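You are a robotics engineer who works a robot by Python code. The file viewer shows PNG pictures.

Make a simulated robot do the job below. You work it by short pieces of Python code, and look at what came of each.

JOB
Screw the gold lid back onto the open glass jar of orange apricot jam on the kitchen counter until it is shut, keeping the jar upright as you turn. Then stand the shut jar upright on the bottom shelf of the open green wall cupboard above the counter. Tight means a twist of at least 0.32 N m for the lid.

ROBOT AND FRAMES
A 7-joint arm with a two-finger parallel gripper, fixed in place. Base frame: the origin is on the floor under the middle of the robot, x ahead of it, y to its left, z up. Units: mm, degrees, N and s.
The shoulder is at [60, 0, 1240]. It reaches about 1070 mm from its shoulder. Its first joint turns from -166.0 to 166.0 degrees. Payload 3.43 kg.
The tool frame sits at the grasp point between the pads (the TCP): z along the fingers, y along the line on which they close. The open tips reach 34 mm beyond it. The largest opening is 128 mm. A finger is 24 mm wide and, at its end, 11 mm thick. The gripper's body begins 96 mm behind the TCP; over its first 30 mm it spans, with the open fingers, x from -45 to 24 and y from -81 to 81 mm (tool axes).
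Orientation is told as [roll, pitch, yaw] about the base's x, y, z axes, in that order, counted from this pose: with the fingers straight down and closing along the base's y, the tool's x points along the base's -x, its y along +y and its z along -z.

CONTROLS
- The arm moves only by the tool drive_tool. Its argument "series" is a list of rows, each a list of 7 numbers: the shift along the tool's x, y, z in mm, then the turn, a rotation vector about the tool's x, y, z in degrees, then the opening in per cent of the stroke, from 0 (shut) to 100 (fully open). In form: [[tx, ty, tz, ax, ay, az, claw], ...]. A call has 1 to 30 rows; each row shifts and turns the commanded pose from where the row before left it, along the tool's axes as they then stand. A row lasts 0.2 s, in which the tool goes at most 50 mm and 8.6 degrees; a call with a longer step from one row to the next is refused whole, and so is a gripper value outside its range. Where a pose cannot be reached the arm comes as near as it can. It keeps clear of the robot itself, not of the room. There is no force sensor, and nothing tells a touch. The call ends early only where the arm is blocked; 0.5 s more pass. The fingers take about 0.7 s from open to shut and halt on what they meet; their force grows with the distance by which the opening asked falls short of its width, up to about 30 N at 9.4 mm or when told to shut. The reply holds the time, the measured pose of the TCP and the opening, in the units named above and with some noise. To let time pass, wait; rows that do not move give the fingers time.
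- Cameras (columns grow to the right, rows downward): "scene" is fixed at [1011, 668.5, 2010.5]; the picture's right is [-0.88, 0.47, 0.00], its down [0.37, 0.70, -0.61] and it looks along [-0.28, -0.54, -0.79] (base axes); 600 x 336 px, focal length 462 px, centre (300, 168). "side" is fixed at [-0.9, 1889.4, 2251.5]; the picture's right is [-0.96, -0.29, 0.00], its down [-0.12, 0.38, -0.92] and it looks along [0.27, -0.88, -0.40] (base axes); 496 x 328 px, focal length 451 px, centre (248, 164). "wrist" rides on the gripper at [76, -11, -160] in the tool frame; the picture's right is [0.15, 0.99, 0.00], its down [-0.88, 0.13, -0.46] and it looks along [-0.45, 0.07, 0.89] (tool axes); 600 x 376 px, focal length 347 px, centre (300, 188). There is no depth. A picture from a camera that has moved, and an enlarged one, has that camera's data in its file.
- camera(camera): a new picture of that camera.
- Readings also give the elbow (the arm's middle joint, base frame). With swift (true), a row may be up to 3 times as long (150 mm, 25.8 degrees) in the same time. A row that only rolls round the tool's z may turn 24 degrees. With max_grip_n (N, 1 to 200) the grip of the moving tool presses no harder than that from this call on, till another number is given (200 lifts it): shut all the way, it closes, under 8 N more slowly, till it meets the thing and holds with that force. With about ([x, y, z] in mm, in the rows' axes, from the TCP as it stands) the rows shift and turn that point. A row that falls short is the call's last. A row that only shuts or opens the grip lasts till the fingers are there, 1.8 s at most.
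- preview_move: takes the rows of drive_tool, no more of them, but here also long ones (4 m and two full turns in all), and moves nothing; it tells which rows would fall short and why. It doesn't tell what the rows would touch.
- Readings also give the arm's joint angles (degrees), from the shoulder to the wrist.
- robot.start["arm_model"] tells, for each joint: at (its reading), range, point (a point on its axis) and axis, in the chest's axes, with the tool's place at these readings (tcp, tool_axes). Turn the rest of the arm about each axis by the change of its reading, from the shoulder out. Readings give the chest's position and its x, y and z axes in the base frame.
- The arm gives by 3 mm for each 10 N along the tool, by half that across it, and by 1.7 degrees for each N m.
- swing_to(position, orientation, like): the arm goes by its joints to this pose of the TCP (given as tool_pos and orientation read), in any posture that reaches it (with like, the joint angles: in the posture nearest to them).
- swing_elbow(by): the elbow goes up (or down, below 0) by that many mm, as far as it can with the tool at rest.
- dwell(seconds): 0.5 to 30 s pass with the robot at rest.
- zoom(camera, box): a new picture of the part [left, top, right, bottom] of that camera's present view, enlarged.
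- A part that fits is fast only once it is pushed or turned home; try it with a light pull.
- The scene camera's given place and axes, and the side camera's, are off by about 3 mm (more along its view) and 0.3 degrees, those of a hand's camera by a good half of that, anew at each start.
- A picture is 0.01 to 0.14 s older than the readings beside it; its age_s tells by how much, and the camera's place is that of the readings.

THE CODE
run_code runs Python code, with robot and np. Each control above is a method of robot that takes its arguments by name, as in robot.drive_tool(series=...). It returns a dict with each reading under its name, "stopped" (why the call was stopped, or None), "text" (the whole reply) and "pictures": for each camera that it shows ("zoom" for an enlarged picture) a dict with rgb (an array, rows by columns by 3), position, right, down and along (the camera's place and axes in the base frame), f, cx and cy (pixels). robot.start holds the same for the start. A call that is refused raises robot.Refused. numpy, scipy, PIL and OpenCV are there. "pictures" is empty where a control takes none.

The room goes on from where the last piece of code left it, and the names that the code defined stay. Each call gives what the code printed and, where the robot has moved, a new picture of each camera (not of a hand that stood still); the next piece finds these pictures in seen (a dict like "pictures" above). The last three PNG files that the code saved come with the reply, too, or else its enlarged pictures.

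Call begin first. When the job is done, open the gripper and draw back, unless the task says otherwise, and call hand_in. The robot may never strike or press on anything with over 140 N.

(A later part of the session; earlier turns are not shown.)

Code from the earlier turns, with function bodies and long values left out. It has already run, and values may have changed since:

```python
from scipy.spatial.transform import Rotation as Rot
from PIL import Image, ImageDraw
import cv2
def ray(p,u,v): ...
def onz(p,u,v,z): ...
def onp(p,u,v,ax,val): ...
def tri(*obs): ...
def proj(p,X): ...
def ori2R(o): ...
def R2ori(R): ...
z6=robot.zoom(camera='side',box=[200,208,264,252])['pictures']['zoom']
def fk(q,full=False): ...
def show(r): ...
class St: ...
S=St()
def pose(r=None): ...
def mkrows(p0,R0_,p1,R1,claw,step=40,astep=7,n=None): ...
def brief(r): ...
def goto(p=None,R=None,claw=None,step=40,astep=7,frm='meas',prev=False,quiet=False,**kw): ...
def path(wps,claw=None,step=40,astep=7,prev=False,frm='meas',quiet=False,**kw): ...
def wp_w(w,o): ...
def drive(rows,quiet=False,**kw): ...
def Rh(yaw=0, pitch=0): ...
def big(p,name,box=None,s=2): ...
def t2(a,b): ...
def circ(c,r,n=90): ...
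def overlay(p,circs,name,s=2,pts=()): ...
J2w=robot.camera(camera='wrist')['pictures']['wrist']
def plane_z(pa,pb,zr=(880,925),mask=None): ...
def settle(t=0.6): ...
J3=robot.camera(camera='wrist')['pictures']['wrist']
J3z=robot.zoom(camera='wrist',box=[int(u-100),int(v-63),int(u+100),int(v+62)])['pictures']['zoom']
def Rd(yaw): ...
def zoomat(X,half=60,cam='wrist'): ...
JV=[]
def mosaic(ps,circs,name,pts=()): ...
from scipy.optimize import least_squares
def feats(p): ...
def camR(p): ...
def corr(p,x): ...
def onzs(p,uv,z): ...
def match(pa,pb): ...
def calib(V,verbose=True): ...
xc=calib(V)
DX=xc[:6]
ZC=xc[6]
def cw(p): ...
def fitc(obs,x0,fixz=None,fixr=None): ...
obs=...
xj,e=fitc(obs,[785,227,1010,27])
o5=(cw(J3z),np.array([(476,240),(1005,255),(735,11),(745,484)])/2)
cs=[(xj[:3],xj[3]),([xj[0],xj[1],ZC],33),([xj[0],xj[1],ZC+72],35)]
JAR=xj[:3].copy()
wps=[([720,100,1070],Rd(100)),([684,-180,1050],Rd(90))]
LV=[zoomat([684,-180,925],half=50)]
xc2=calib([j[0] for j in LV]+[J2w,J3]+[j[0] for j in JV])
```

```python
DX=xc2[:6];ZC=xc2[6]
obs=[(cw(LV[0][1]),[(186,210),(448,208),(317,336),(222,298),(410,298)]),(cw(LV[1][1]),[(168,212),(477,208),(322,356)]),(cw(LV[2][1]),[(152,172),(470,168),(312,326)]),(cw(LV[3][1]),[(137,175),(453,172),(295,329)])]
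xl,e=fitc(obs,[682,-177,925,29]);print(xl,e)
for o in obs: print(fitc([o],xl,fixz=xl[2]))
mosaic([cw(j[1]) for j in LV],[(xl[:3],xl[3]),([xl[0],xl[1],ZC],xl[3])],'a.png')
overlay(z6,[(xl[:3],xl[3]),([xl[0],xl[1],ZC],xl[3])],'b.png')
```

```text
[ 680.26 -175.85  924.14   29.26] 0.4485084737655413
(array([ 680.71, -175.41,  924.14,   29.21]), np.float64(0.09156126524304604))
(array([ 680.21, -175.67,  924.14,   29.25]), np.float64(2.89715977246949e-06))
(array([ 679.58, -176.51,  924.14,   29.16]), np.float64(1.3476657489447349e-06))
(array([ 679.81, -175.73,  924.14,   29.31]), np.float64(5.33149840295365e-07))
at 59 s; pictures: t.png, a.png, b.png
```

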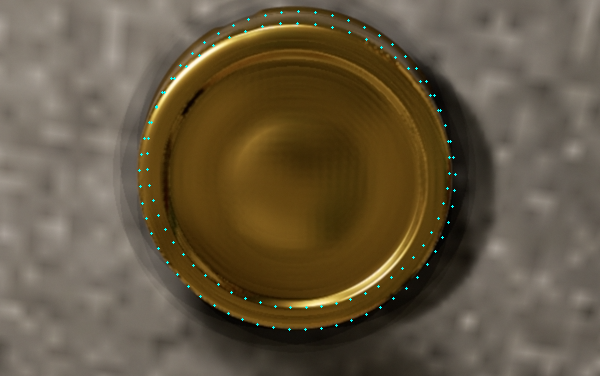

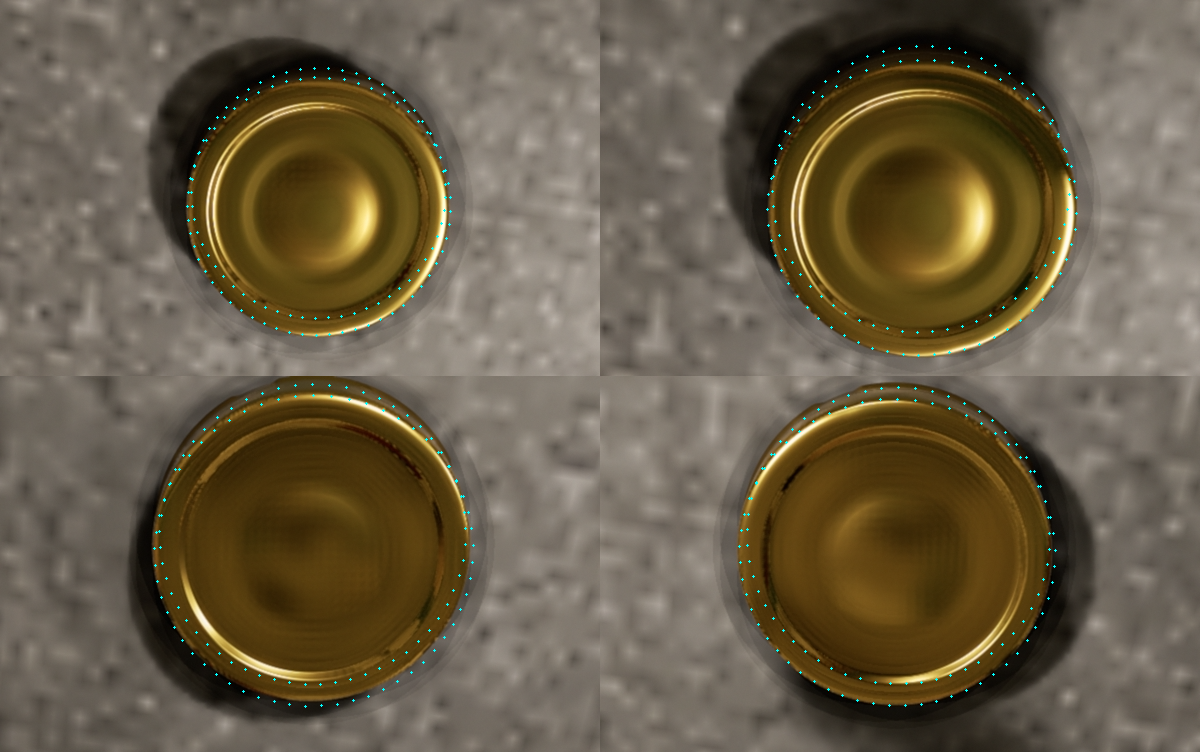

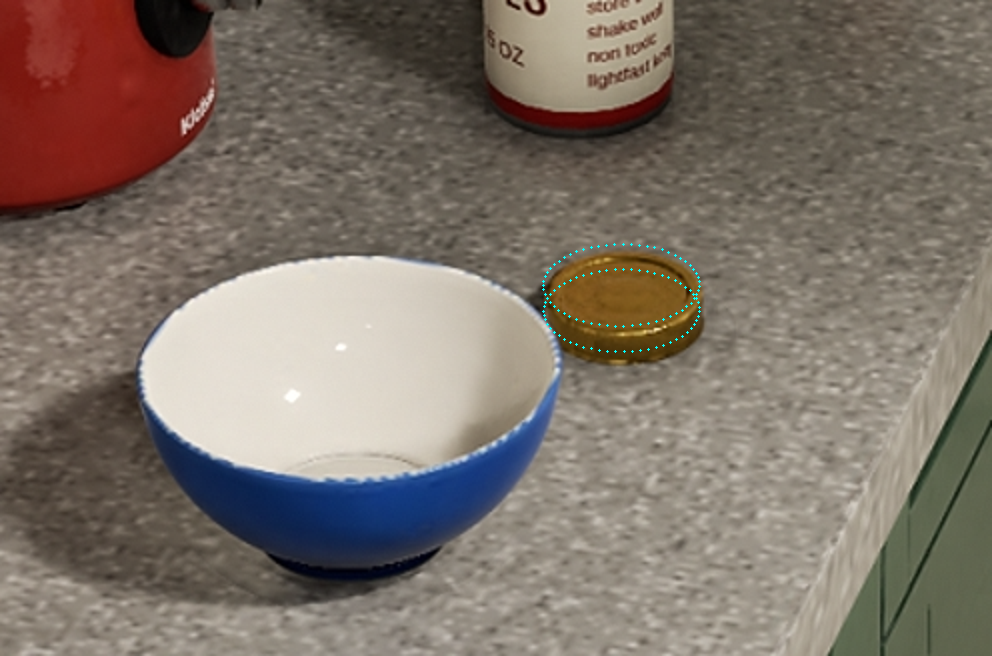

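```python
LID=xl[:3].copy()
def rel(dp=(0,0,0),rv=(0,0,0),claw=None,n=1,wait=2,quiet=True,**kw):
    # dp, rv in base axes
    p,R=pose(); c=S.claw if claw is None else claw; S.claw=c
    rows=mkrows(p,R,p+np.array(dp,float),Rot.from_rotvec(np.radians(rv)).as_matrix()@R,c,n=n)
    return drive(rows+[[0,0,0,0,0,0,c]]*wait,quiet=quiet,**kw)
def servo(p,R,tol=0.5,atol=0.2,it=4,gain=0.8):
    for i in range(it):
        pm,Rm=pose(); e=np.array(p)-pm; a=np.degrees(Rot.from_matrix(R@Rm.T).as_rotvec())
        if np.linalg.norm(e)<tol and np.linalg.norm(a)<atol: break
        rel(e*gain,a*gain,wait=3)
    brief(S.r)
path([([LID[0],LID[1],968],Rd(-90))],claw=62,step=10);settle()
servo([LID[0],LID[1],968],Rd(-90))
rel([0,0,-14],n=3,wait=3,quiet=False)
servo([LID[0],LID[1],953],Rd(-90))
zs=[]
for i in range(6):
    rel([0,0,-1],wait=3,quiet=False)
```

```text
t 60.0 pos [678.3, -175.5, 968.2] ori [0.0, -0.4, -90.0] w 79.7 q [-26.8, 84.7, 87.3, 87.8, -85.5, -91.8, 29.2] elb [466.6, 160.4, 1199.7] 
t 60.6 pos [678.8, -175.2, 967.8] ori [0.0, -0.4, -90.0] w 79.7 q [-26.8, 84.6, 87.3, 87.7, -85.5, -91.8, 29.3] elb [466.6, 160.4, 1199.7] 
t 64.1 pos [680.7, -176.5, 967.0] ori [0.1, 0.1, -90.0] w 79.7 q [-26.4, 84.6, 87.4, 87.3, -85.1, -91.9, 29.3] elb [464.9, 154.7, 1201.3] 
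t 65.4 pos [681.7, -177.2, 952.9] ori [0.1, 0.1, -90.0] w 79.7 q [-26.5, 84.0, 88.7, 87.3, -84.6, -90.6, 29.4] elb [466.3, 155.7, 1196.4] 
t 69.0 pos [680.7, -175.7, 953.6] ori [0.1, -0.3, -90.0] w 79.7 q [-26.8, 83.8, 88.5, 87.6, -84.5, -90.5, 29.3] elb [460.6, 157.8, 1194.0] 
t 69.9 pos [680.9, -176.2, 953.3] ori [0.1, -0.3, -90.0] w 79.7 q [-26.7, 83.8, 88.5, 87.6, -84.5, -90.5, 29.3] elb [460.6, 157.8, 1194.0] 
t 70.8 pos [680.9, -176.2, 953.3] ori [0.1, -0.3, -90.0] w 79.7 q [-26.7, 83.8, 88.5, 87.6, -84.5, -90.5, 29.3] elb [460.6, 157.8, 1194.0] 
t 71.7 pos [679.1, -176.6, 951.1] ori [0.1, -0.3, -90.0] w 79.7 q [-26.8, 83.7, 88.6, 87.7, -84.4, -90.4, 29.2] elb [462.9, 159.3, 1195.9] 
t 72.6 pos [679.4, -177.3, 949.9] ori [0.1, -0.3, -90.0] w 79.7 q [-26.7, 83.6, 88.6, 87.5, -84.3, -90.4, 29.3] elb [462.9, 159.3, 1195.9] 
t 73.5 pos [679.9, -176.2, 948.2] ori [0.1, -0.3, -90.0] w 79.7 q [-26.7, 83.5, 88.7, 87.4, -84.2, -90.3, 29.4] elb [464.6, 156.9, 1189.2] 
t 74.4 pos [678.0, -176.4, 949.0] ori [0.1, -0.3, -90.0] w 79.7 q [-26.7, 83.5, 88.7, 87.6, -84.2, -90.3, 29.3] elb [464.6, 156.9, 1189.2]
at 74 s; pictures: scene, wrist, side
```

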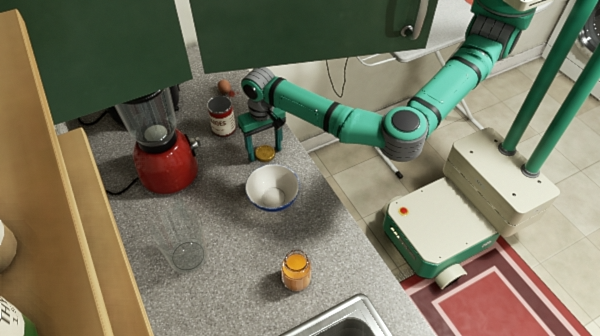

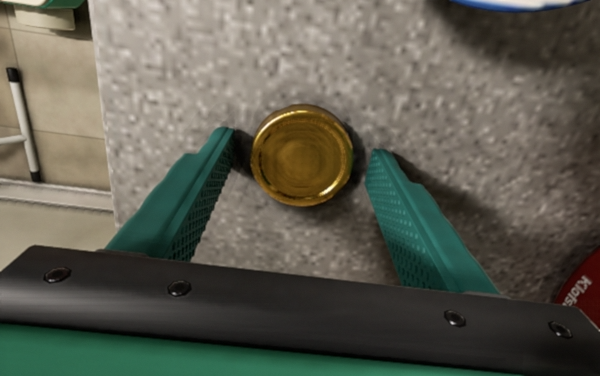

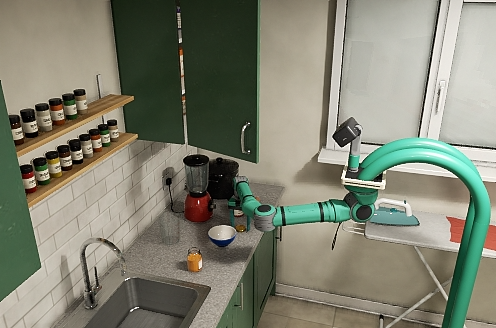

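```python
r=settle()
z=robot.zoom(camera='wrist',box=[210,100,394,215])['pictures']['zoom']
p,R=pose()
print('cam in tool',R.T@(z['position']-p)); print(R.T@camR(z))
for i in range(3):
    r=settle(0.5); w=robot.camera(camera='wrist')['pictures']['wrist']; p,R=pose(); print(R.T@(w['position']-p), w['position'])
big(z,'a.png')
zs_=robot.zoom(camera='scene',box=[235,130,300,170])['pictures']['zoom']; big(zs_,'b.png')
```

```text
t 75.0 pos [678.0, -176.4, 949.0] ori [0.1, -0.3, -90.0] w 79.7 q [-26.7, 83.5, 88.7, 87.6, -84.2, -90.3, 29.3] elb [464.6, 156.9, 1189.2] 
cam in tool [  75.07   -8.82 -157.91]
[[ 0.15 -0.88 -0.45]
 [ 0.99  0.13  0.07]
 [-0.   -0.45  0.89]]
t 75.5 pos [678.0, -176.5, 949.0] ori [0.1, -0.3, -90.0] w 79.7 q [-26.7, 83.5, 88.7, 87.6, -84.2, -90.3, 29.3] elb [464.6, 156.9, 1189.2] 
[  75.17   -8.82 -158.01] [ 668.9 -100.5 1106.6]
t 76.0 pos [678.0, -176.5, 949.0] ori [0.1, -0.3, -90.0] w 79.7 q [-26.7, 83.5, 88.7, 87.6, -84.2, -90.3, 29.3] elb [464.6, 156.9, 1189.2] 
[  75.07   -8.82 -157.91] [ 668.9 -100.6 1106.5]
t 76.5 pos [678.0, -176.5, 949.0] ori [0.1, -0.3, -90.0] w 79.7 q [-26.7, 83.5, 88.7, 87.6, -84.2, -90.3, 29.3] elb [464.6, 156.9, 1189.2] 
[  75.17   -8.82 -157.91] [ 668.9 -100.5 1106.5]
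at 77 s; pictures: scene, wrist, side, a.png, b.png
```

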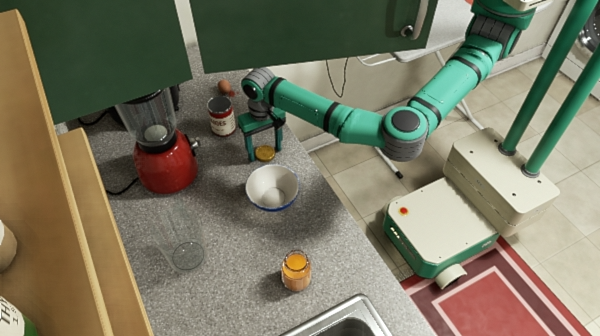

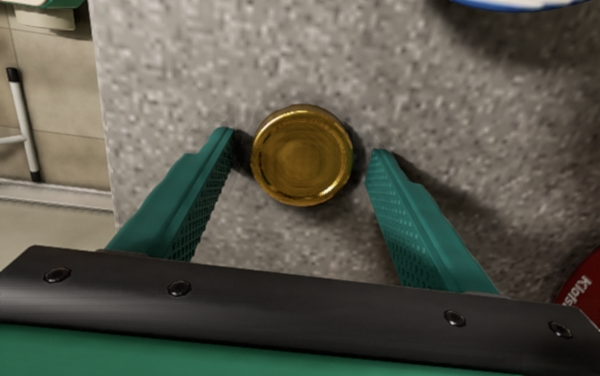

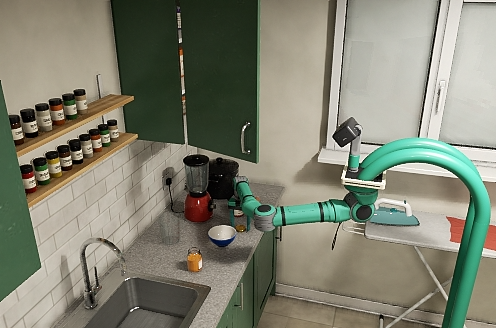

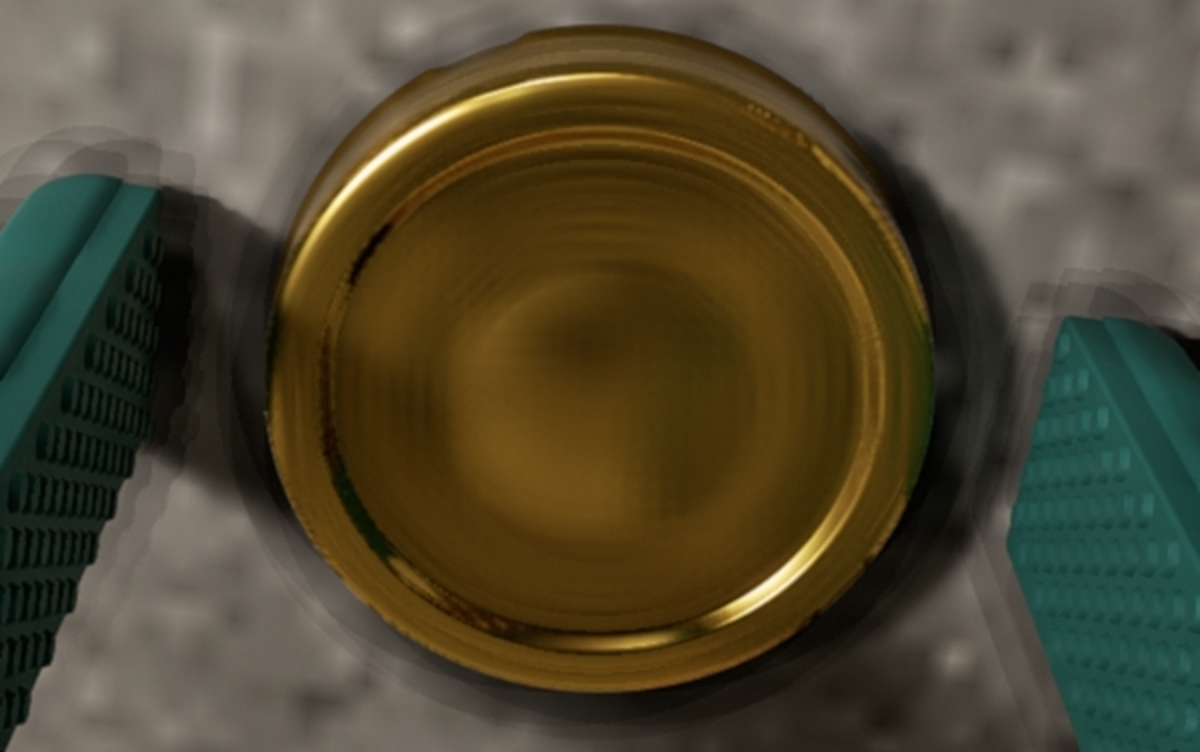

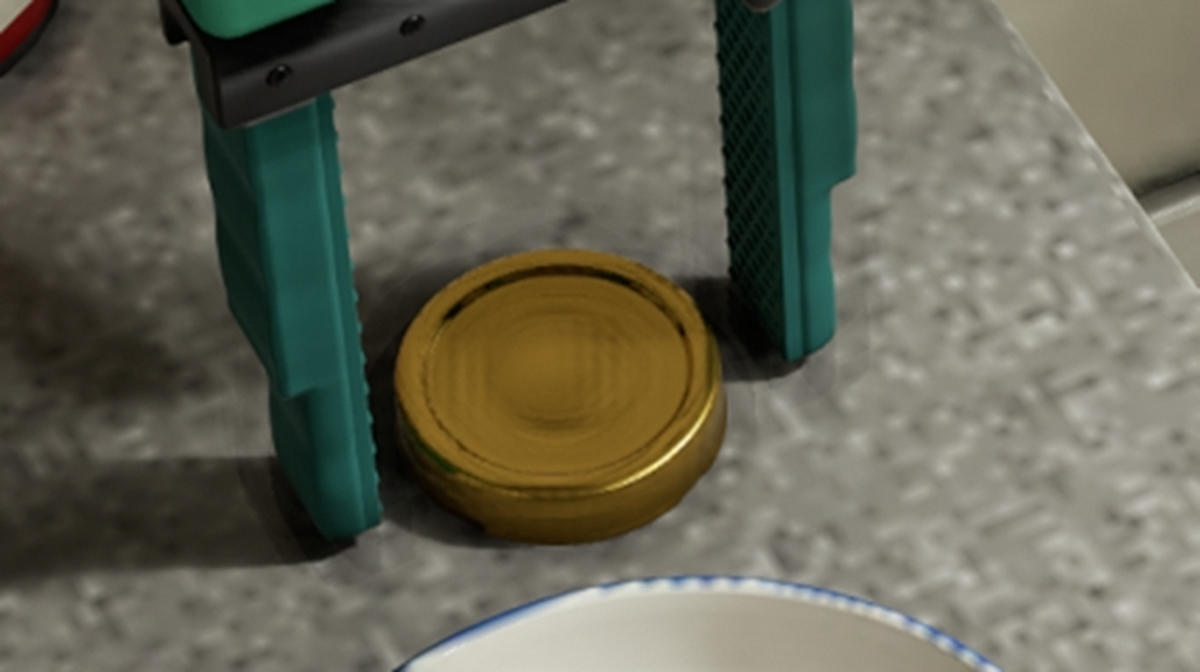

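```python
# camera mount as told (rotation from data, averaged)
p,R=pose()
CM=np.array([76,-11,-160.])
_r=np.array([0.15,0.99,0.0]);print(R.T@camR(z))
zc_=cw(z)
tips=onzs(zc_,np.array([(161,190),(146,432),(1065,320),(1008,540)])/2,915.5);print(tips,tips.mean(0), np.linalg.norm(tips[0]-tips[2]),np.linalg.norm(tips[1]-tips[3]))
o=(zc_,np.array([(267,400),(934,385),(603,693),(365,603),(835,605)])/2)
print(fitc([o],xl,fixz=924)); print(fitc([o],xl,fixr=29.3))
print('tcp from cam',z['position']-R@CM)
```

```text
[[ 0.15 -0.88 -0.45]
 [ 0.99  0.13  0.07]
 [-0.   -0.45  0.89]]
[[ 640.62 -165.03  915.5 ]
 [ 640.63 -187.96  915.5 ]
 [ 720.57 -165.42  915.5 ]
 [ 720.53 -187.38  915.5 ]] [ 680.59 -176.45  915.5 ] 79.95373777371277 79.90979261006704
(array([ 680.49, -175.86,  924.14,   28.69]), np.float64(0.056096339388521245))
(array([ 680.75, -177.44,  920.17,   29.26]), np.float64(0.05728672939509158))
tcp from cam [ 680.18 -177.34  946.92]
at 77 s; pictures: none, as the robot has not moved
```

```python
drive([[0,0,0,0,0,0,52],[0,0,0,0,0,0,47],[0,0,0,0,0,0,43],[0,0,0,0,0,0,38]]); 
S.claw=0; drive([[0,0,0,0,0,0,0]]*3); settle()
GZ=robot.camera(camera='wrist')['pictures']['wrist']; print('tcp from cam',GZ['position']-pose()[1]@CM)
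zg0=robot.zoom(camera='wrist',box=[210,100,394,215])['pictures']['zoom']
rel([0,0,40],n=4,wait=3,quiet=False)
zg=robot.zoom(camera='wrist',box=[210,100,394,215])['pictures']['zoom']
mosaic([zg0,zg],[],'a.png')
zs_=robot.zoom(camera='side',box=[222,205,260,235])['pictures']['zoom']; big(zs_,'b.png')
```

```text
t 78.1 pos [678.0, -176.2, 948.5] ori [0.0, 0.1, -90.0] w 59.6 q [-26.6, 83.5, 88.7, 87.4, -84.2, -90.5, 29.4] elb [463.7, 155.4, 1190.4] 
t 78.8 pos [678.2, -176.0, 948.5] ori [0.0, 0.2, -90.0] w 59.6 q [-26.6, 83.5, 88.7, 87.3, -84.2, -90.5, 29.4] elb [463.7, 155.4, 1190.4] 
t 79.4 pos [678.1, -176.0, 948.5] ori [0.0, 0.2, -90.0] w 59.6 q [-26.6, 83.5, 88.7, 87.3, -84.2, -90.5, 29.4] elb [463.7, 155.4, 1190.4] 
tcp from cam [ 678.8  -176.64  947.64]
t 80.9 pos [679.4, -177.1, 989.1] ori [0.0, 0.2, -90.0] w 59.6 q [-26.7, 86.3, 86.5, 87.9, -86.9, -92.9, 29.0] elb [466.9, 158.4, 1212.0]
at 81 s; pictures: scene, wrist, side, t.png, a.png, b.png
```

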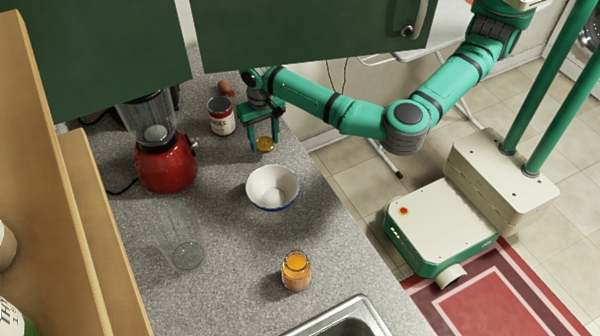

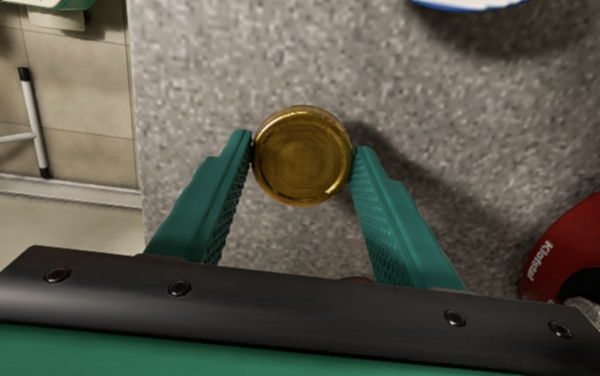

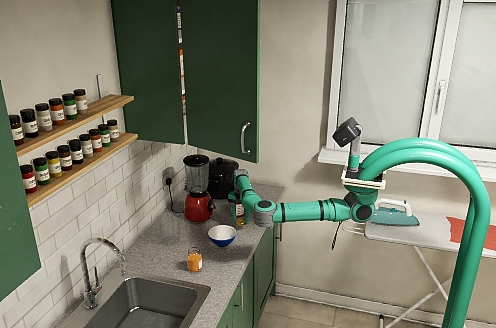

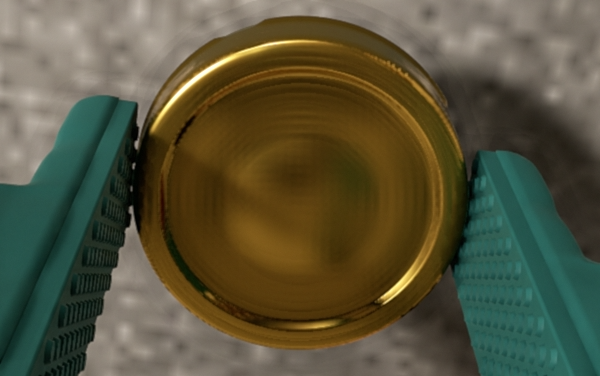

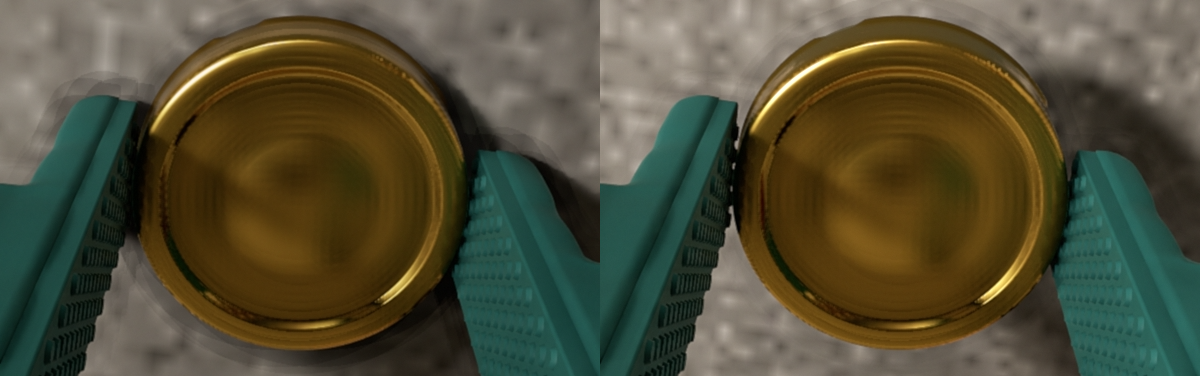

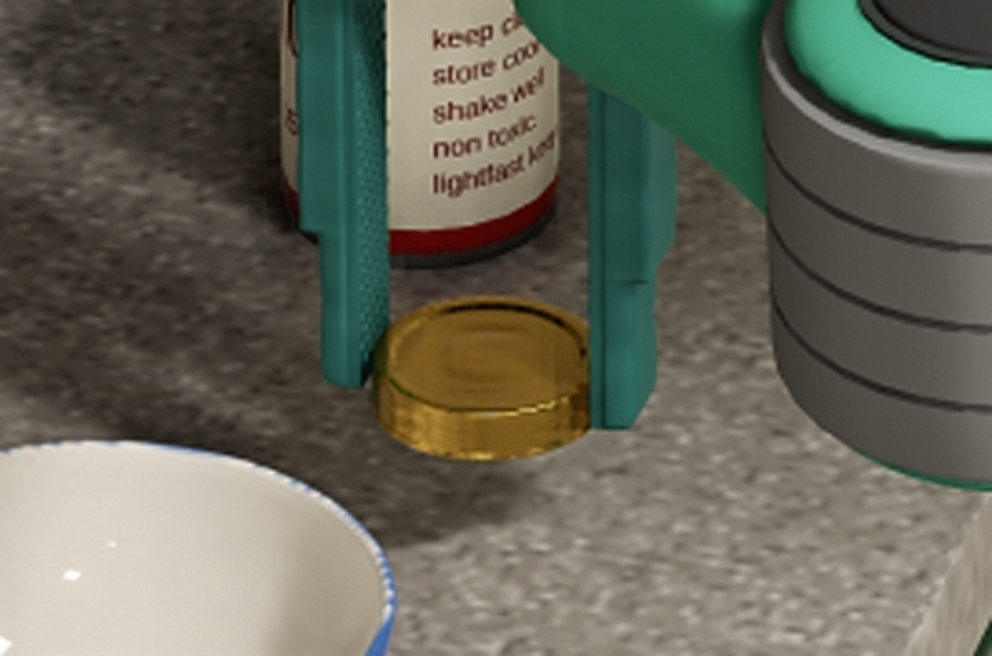

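```python
path([([690,-170,1090],Rd(-90)),([740,150,1100],Rd(-90))],step=30)
drive([[0,0,0,0,0,-15,0]]*15); settle()
path([([765,250,1095],Rd(140))],step=20); settle()
JV2=[zoomat([782,227,1005],half=55)]
overlay(cw(JV2[0][1]),[(JAR,27)],'a.png')
```

```text
t 84.4 pos [740.5, 151.9, 1097.6] ori [0.0, 0.1, -90.1] w 59.6 q [-46.5, 92.6, 79.7, 70.2, -89.9, -100.7, 66.1] elb [385.6, 290.3, 1266.6] 
t 87.7 pos [740.4, 151.7, 1096.1] ori [0.0, 0.1, 134.9] w 59.6 q [-46.9, 93.9, 81.7, 70.4, -91.8, -99.1, -158.9] elb [386.2, 287.2, 1277.1] 
t 88.3 pos [740.1, 152.1, 1096.0] ori [0.3, 0.1, 134.8] w 59.6 q [-46.9, 93.8, 81.5, 70.2, -92.0, -99.2, -158.6] elb [386.6, 288.5, 1273.1] 
t 90.6 pos [765.1, 249.9, 1094.4] ori [-0.3, 0.2, 139.9] w 59.6 q [-45.9, 94.5, 83.0, 54.0, -90.2, -98.3, -148.5] elb [389.7, 281.8, 1279.1] 
t 91.2 pos [765.0, 249.9, 1094.4] ori [-0.4, 0.1, 140.0] w 59.6 q [-45.9, 94.5, 83.1, 54.1, -90.2, -98.2, -148.5] elb [389.7, 281.8, 1279.1]
at 91 s; pictures: scene, wrist, side, a.png
```

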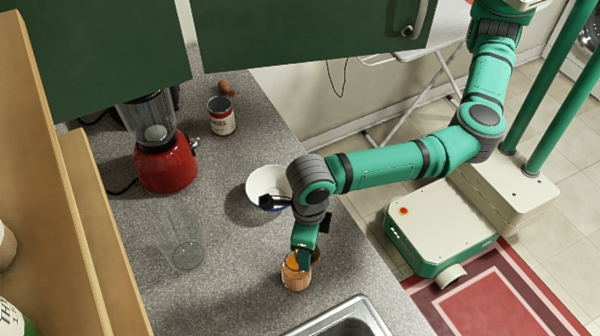

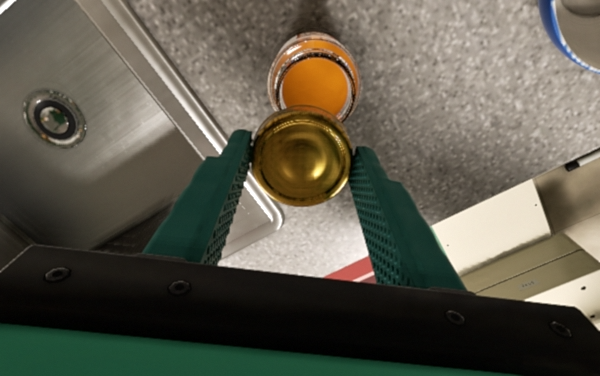

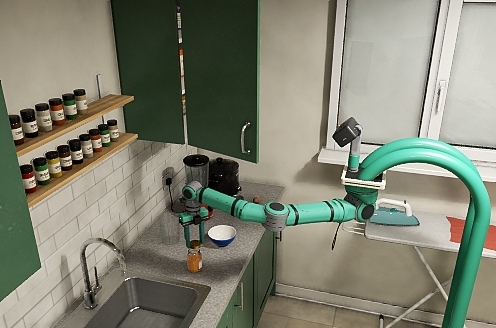

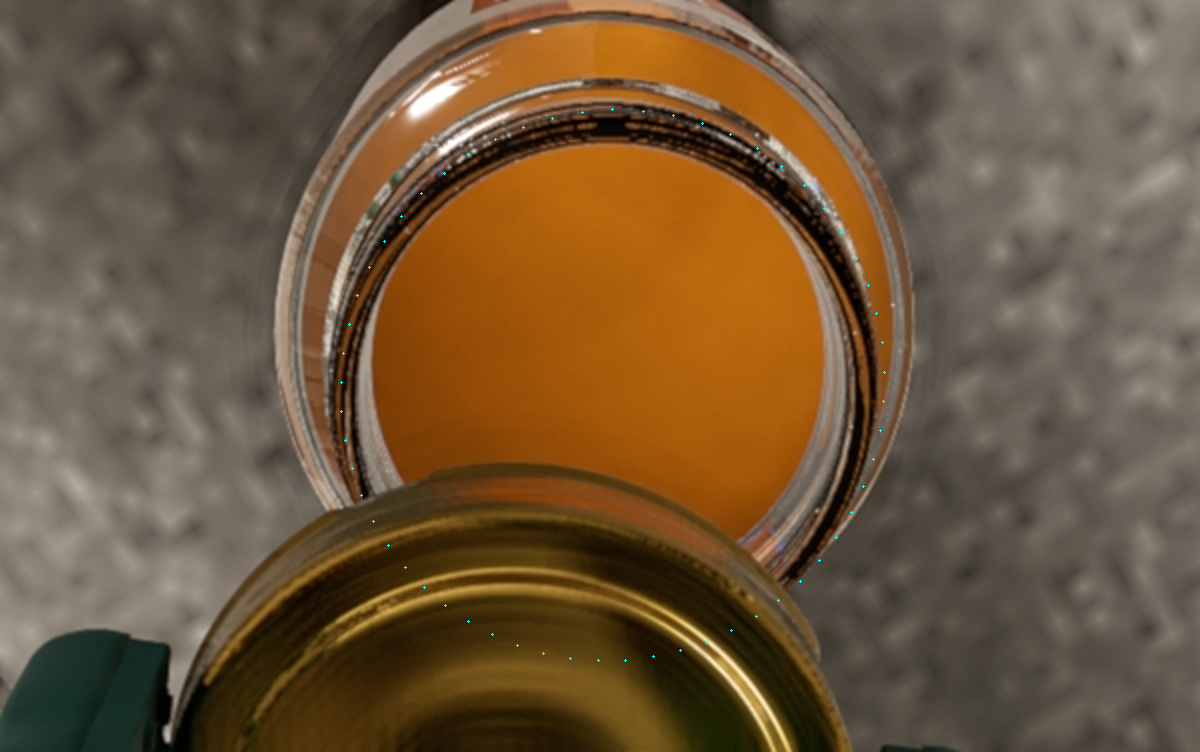

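```python
zc_=cw(zg0)
o=(zc_,np.array([(135,200),(468,195),(301,350),(182,303),(418,306)]))
f,e=fitc([o],xl,fixz=924);print(f,e)
LC=camR(zc_).T@(np.array([f[0],f[1],911.5])-zc_['position'])   # lid's bottom centre in camera frame
RCT=np.mean([ori2R([0,0.2,-90]).T@camR(zg0)],0)
def lidpos():
    w=cw(robot.camera(camera='wrist')['pictures']['wrist']); return w['position']+camR(w)@LC
print(lidpos(),pose()[0])
path([([782.2,227.2,1075],Rd(150))],step=10); settle()
print(lidpos())
for i in range(3):
    L=lidpos(); e=np.array([JAR[0],JAR[1],1021])-L
    a=np.degrees(Rot.from_matrix(Rd(150)@pose()[1].T).as_rotvec())
    print(L,e,a)
    if np.linalg.norm(e)<0.5: break
    rel(e*(1 if i==0 else .7),a*0.5,n=max(1,int(np.linalg.norm(e)/6)),wait=4,quiet=False)
print(lidpos())
def views(name='a.png'):
    a=robot.zoom(camera='scene',box=[262,235,332,300])['pictures']['zoom']
    b=robot.zoom(camera='side',box=[172,236,218,276])['pictures']['zoom']
    c=robot.zoom(camera='wrist',box=[200,70,404,215])['pictures']['zoom']
    H=max(x['rgb'].shape[0] for x in (a,b,c))
    ims=[np.pad(x['rgb'],((0,H-x['rgb'].shape[0]),(0,0),(0,0))) for x in (a,b,c)]
    Image.fromarray(np.hstack(ims)).save(name); return a,b,c
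VV=views()
```

```text
[ 679.03 -177.21  923.86   28.86] 0.028640142465516594
[ 765.43  249.   1057.79] [ 765.   249.9 1094.4]
t 92.4 pos [780.3, 227.6, 1077.5] ori [0.0, -0.2, 150.1] w 59.6 q [-42.2, 93.2, 83.3, 50.6, -89.1, -97.8, -158.7] elb [408.0, 260.3, 1269.0] 
t 93.0 pos [780.4, 227.3, 1077.2] ori [0.0, -0.1, 150.1] w 59.6 q [-42.3, 93.1, 83.2, 50.8, -89.1, -97.7, -158.8] elb [408.0, 260.3, 1269.0] 
[ 782.29  226.64 1039.13]
[ 782.29  226.64 1039.13] [ -0.14   0.54 -18.13] [-0.05 -0.09 -0.1 ]
t 94.5 pos [782.4, 227.6, 1058.7] ori [0.0, -0.1, 150.1] w 59.6 q [-42.5, 92.2, 84.5, 51.1, -89.2, -96.1, -158.8] elb [406.7, 265.4, 1261.9] 
[ 782.05  228.05 1022.91] [ 0.11 -0.87 -1.91] [-0.05 -0.09 -0.1 ]
t 95.6 pos [781.1, 227.4, 1058.1] ori [0.0, -0.1, 150.1] w 59.6 q [-42.6, 92.1, 84.5, 51.2, -89.2, -96.1, -159.0] elb [403.9, 264.5, 1258.9] 
[ 782.03  227.03 1021.54] [ 0.12  0.14 -0.54] [-0.05 -0.09 -0.1 ]
t 96.7 pos [781.1, 227.4, 1058.1] ori [0.0, -0.1, 150.1] w 59.6 q [-42.6, 92.1, 84.5, 51.2, -89.2, -96.1, -159.0] elb [403.9, 264.5, 1258.9] 
[ 782.03  227.03 1021.54]
at 97 s; pictures: scene, wrist, side, a.png
```

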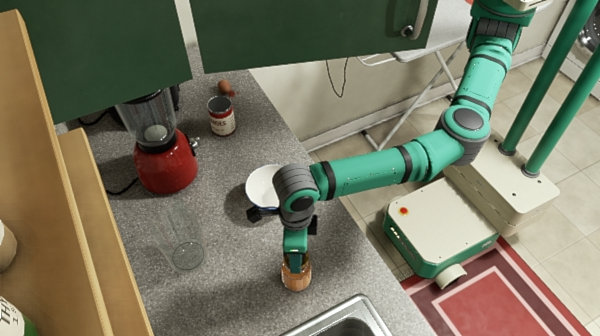

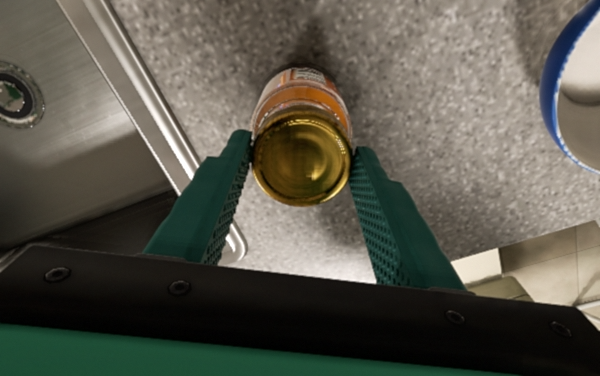

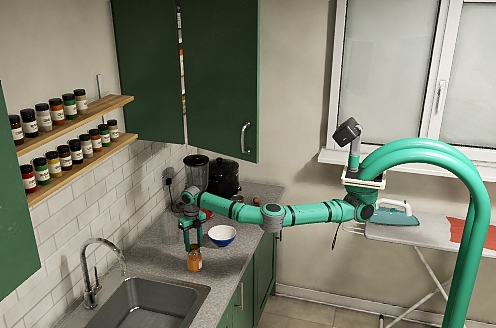

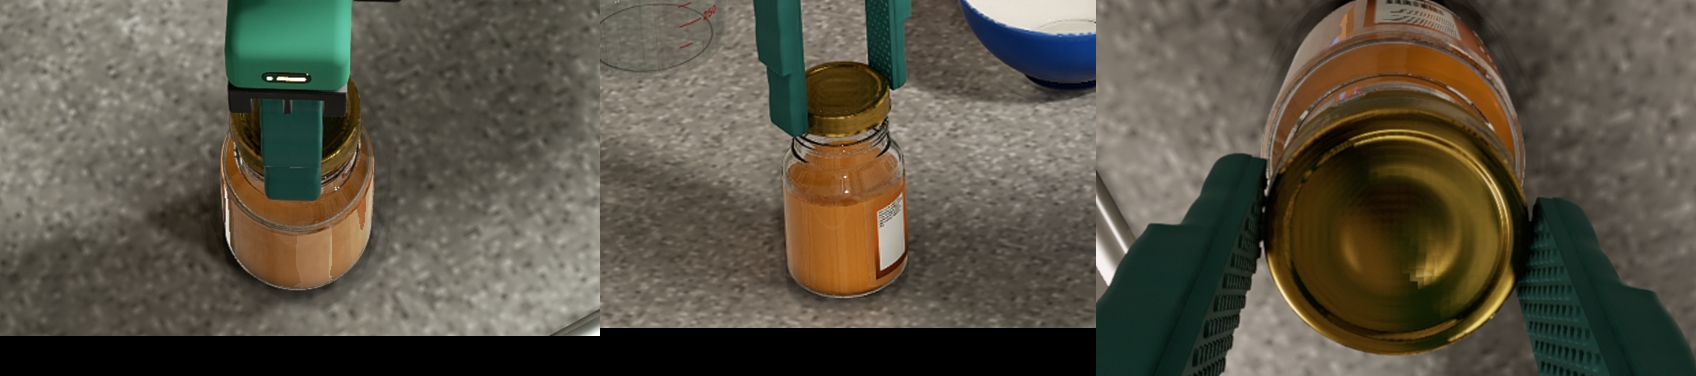

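```python
S.cz=1021.0; S.turn=0
def stat(tag=''):
    L=lidpos(); r=S.r
    print(tag,'cmd z %.1f'%S.cz,'lid',L,'lag %.1f'%(L[2]-S.cz),'tool',r['tool_pos'],r['orientation'],'w',r['gripper_width'],'q7',r['joint angles'][6],'elbz',r['elbow'][2]); return L
def down(d,wait=4):
    drive([[0,0,d,0,0,0,S.claw]]+[[0,0,0,0,0,0,S.claw]]*wait,quiet=True); S.cz-=d
for i in range(11):
    down(2); L=stat()
    if L[2]-S.cz>2.2: break
VV=views()
```

```text
cmd z 1019.0 lid [ 782.04  226.6  1017.96] lag -1.0 tool [781.1, 226.6, 1055.6] [0.0, -0.1, 150.1] w 59.6 q7 -159.1 elbz 1263.4
 cmd z 1017.0 lid [ 781.8   226.37 1016.75] lag -0.3 tool [782.1, 226.8, 1053.9] [0.0, -0.1, 150.1] w 59.6 q7 -159.0 elbz 1259.3
 cmd z 1015.0 lid [ 782.5   228.03 1015.12] lag 0.1 tool [782.5, 227.6, 1051.3] [0.0, -0.1, 150.1] w 59.6 q7 -158.9 elbz 1254.9
 cmd z 1013.0 lid [ 781.86  226.52 1013.08] lag 0.1 tool [782.3, 226.6, 1050.1] [0.0, -0.1, 150.1] w 59.6 q7 -159.0 elbz 1254.5
 cmd z 1011.0 lid [ 782.59  226.57 1010.21] lag -0.8 tool [782.4, 225.7, 1047.1] [0.0, -0.1, 150.1] w 59.6 q7 -159.1 elbz 1254.5
 cmd z 1009.0 lid [ 783.03  226.54 1007.43] lag -1.6 tool [782.2, 227.0, 1044.3] [0.1, -0.1, 150.1] w 59.6 q7 -159.1 elbz 1255.0
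 cmd z 1007.0 lid [ 781.19  225.66 1007.34] lag 0.3 tool [781.1, 225.7, 1043.4] [0.1, 0.0, 150.1] w 59.6 q7 -159.4 elbz 1251.0
 cmd z 1005.0 lid [ 781.05  225.7  1007.32] lag 2.3 tool [780.9, 225.8, 1043.4] [0.1, 0.1, 150.0] w 59.6 q7 -159.4 elbz 1250.4
at 106 s; pictures: scene, wrist, side, a.png
```

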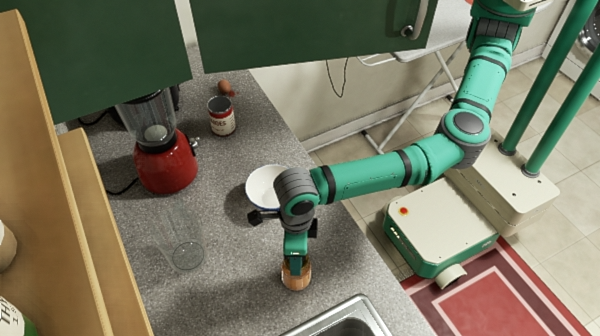

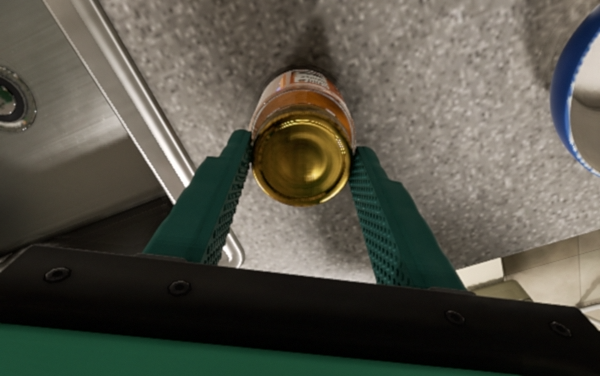

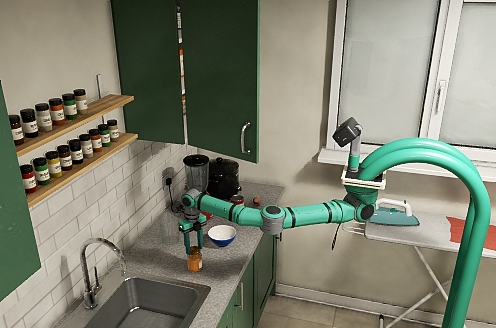

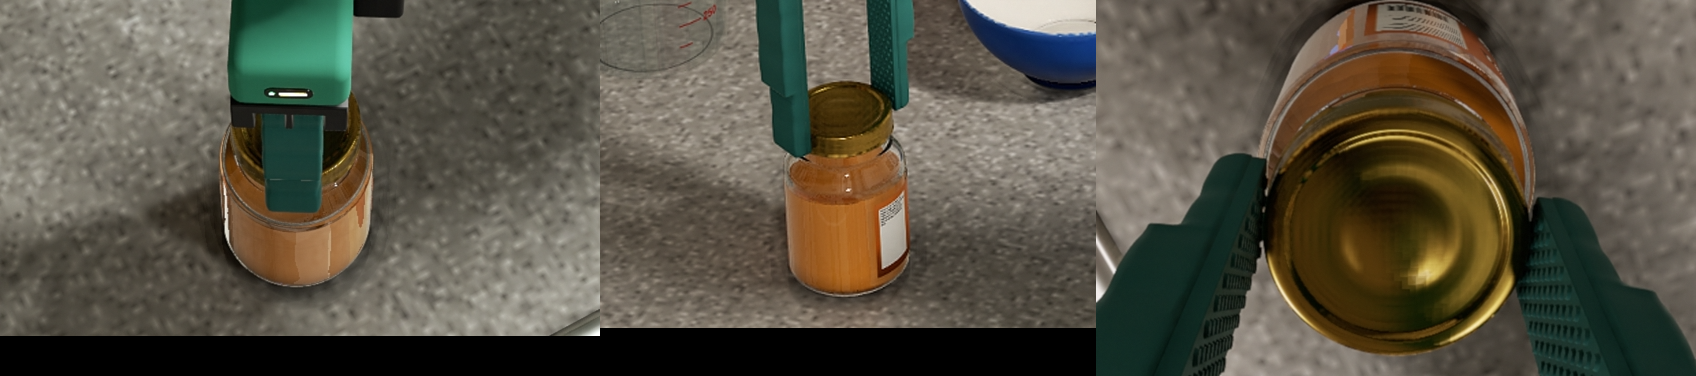

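```python
def label():
    b=robot.zoom(camera='side',box=[182,246,208,274])['pictures']['zoom']; a=b['rgb'].astype(int)
    H,W=a.shape[:2]
    org=((a[...,0]-a[...,2])>70)&(np.arange(H)[:,None]>H*0.45)
    xs=np.where(org.sum(0)>10)[0]; 
    m=(a.min(2)>165)&(np.arange(H)[:,None]>H*0.45)
    n,lab,st,ce=cv2.connectedComponentsWithStats(m.astype(np.uint8))
    k=1+np.argmax(st[1:,4]) if n>1 else None
    return 'jar x %d..%d'%(xs.min(),xs.max())+(' label c %.1f,%.1f left %d area %d'%(ce[k][0],ce[k][1],st[k,0],st[k,4]) if k else ''),b
def turn(deg,dz,n=3,wait=3):
    drive([[0,0,dz/n,0,0,deg/n,S.claw]]*n+[[0,0,0,0,0,0,S.claw]]*wait,quiet=True); S.cz-=dz; S.turn+=deg
    o=S.r['orientation'][2]; 
    return ((o-(S.yaw0-S.turn)+180)%360-180)
S.yaw0=150.1
print(label()[0])
down(1); stat()
ims=[]
for i in range(4):
    e=turn(30,0.3); stat('turn %d yawlag %.2f'%(S.turn,e)); t,b=label(); print('    ',t); ims.append(b['rgb'])
Image.fromarray(np.hstack(ims)).save('b.png')
VV=views()
```

```text
jar x 164..334 label c 305.6,210.9 left 295 area 596
 cmd z 1004.0 lid [ 781.1   225.65 1007.3 ] lag 3.3 tool [780.9, 225.8, 1043.3] [0.2, 0.1, 150.0] w 59.6 q7 -159.4 elbz 1250.4
turn 30 yawlag 0.00 cmd z 1003.7 lid [ 781.7   227.46 1006.21] lag 2.5 tool [782.1, 228.0, 1042.9] [0.1, 0.1, 120.1] w 59.6 q7 -129.1 elbz 1247.2
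     jar x 163..332 label c 299.8,221.2 left 288 area 962
turn 60 yawlag 0.00 cmd z 1003.4 lid [ 783.2   227.96 1005.29] lag 1.9 tool [782.6, 228.3, 1042.5] [0.1, 0.2, 90.1] w 59.6 q7 -99.0 elbz 1253.1
     jar x 161..331 label c 296.4,221.3 left 282 area 1227
turn 90 yawlag 0.20 cmd z 1003.1 lid [ 783.17  227.18 1004.9 ] lag 1.8 tool [782.0, 226.9, 1042.2] [0.0, 0.3, 60.3] w 59.6 q7 -68.9 elbz 1249.7
     jar x 160..330 label c 290.6,223.9 left 273 area 1593
turn 120 yawlag 0.00 cmd z 1002.8 lid [ 783.32  227.4  1005.64] lag 2.8 tool [781.7, 225.4, 1041.5] [-0.1, 0.5, 30.1] w 59.6 q7 -38.9 elbz 1253.8
     jar x 163..333 label c 290.2,226.3 left 270 area 2015
at 112 s; pictures: scene, wrist, side, b.png, a.png
```

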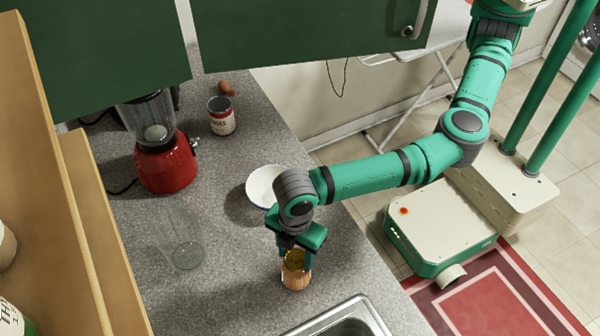

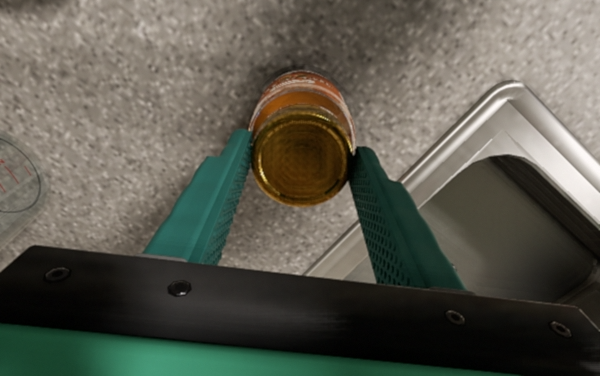

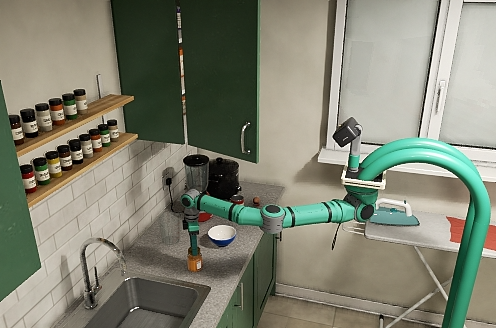

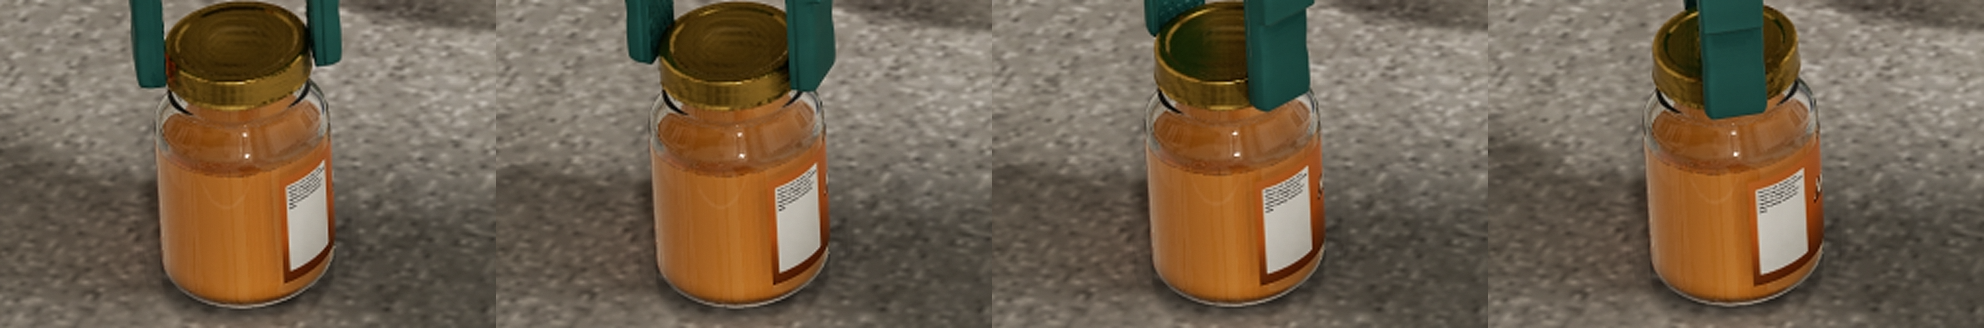

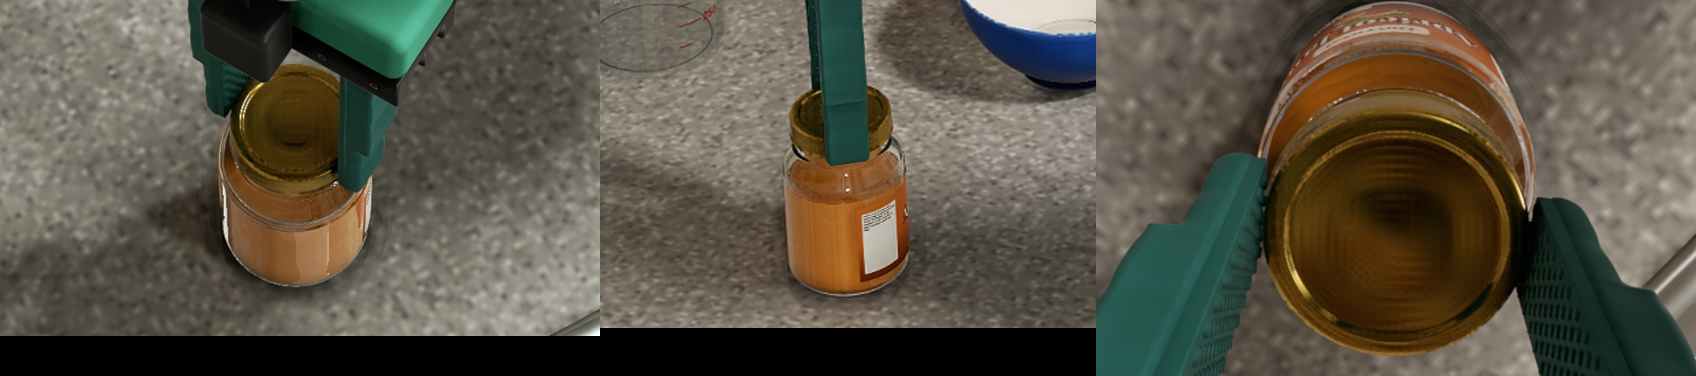

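```python
down(2.5); stat()
ims=[]
for i in range(6):
    e=turn(30,0.35); stat('turn %d yawlag %.2f'%(S.turn,e)); t,b=label(); print('    ',t); ims.append(b['rgb'][:,130:370])
    if abs(e)>0.8: break
Image.fromarray(np.hstack(ims)).save('b.png')
VV=views()
```

```text
cmd z 1000.3 lid [ 783.24  227.19 1005.53] lag 5.2 tool [781.7, 225.3, 1041.4] [-0.2, 0.5, 30.1] w 59.6 q7 -38.9 elbz 1253.8
turn 150 yawlag -0.10 cmd z 1000.0 lid [ 782.45  226.73 1005.  ] lag 5.1 tool [781.7, 225.5, 1041.1] [-0.2, 0.0, 0.0] w 59.6 q7 -9.0 elbz 1249.5
     jar x 163..332 label c 288.5,229.7 left 268 area 2249
turn 180 yawlag 0.20 cmd z 999.6 lid [ 782.46  226.92 1005.01] lag 5.4 tool [781.7, 226.6, 1041.5] [-0.1, -0.1, -29.7] w 59.6 q7 20.6 elbz 1251.5
     jar x 162..332 label c 288.2,229.7 left 268 area 2219
turn 210 yawlag -0.10 cmd z 999.3 lid [ 782.17  227.68 1003.98] lag 4.7 tool [781.8, 226.9, 1041.1] [0.0, -0.1, -60.0] w 59.6 q7 50.9 elbz 1250.7
     jar x 162..332 label c 286.5,230.9 left 265 area 2308
turn 240 yawlag -0.10 cmd z 998.9 lid [ 784.17  226.27 1004.55] lag 5.7 tool [782.7, 227.3, 1040.5] [0.1, -0.2, -90.0] w 59.6 q7 80.9 elbz 1249.9
     jar x 161..332 label c 285.8,227.6 left 265 area 1951
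turn 270 yawlag 0.30 cmd z 998.6 lid [ 783.3   228.37 1003.53] lag 5.0 tool [783.1, 227.5, 1040.3] [0.1, -0.1, -119.6] w 59.6 q7 110.7 elbz 1253.1
     jar x 161..330 label c 280.5,231.8 left 257 area 2477
turn 300 yawlag -0.10 cmd z 998.2 lid [ 782.39  225.68 1004.47] lag 6.3 tool [783.2, 226.8, 1040.3] [0.1, -0.1, -150.0] w 59.6 q7 141.0 elbz 1247.3
     jar x 160..332 label c 243.9,241.2 left 212 area 3330
at 121 s; pictures: scene, wrist, side, b.png, a.png
```

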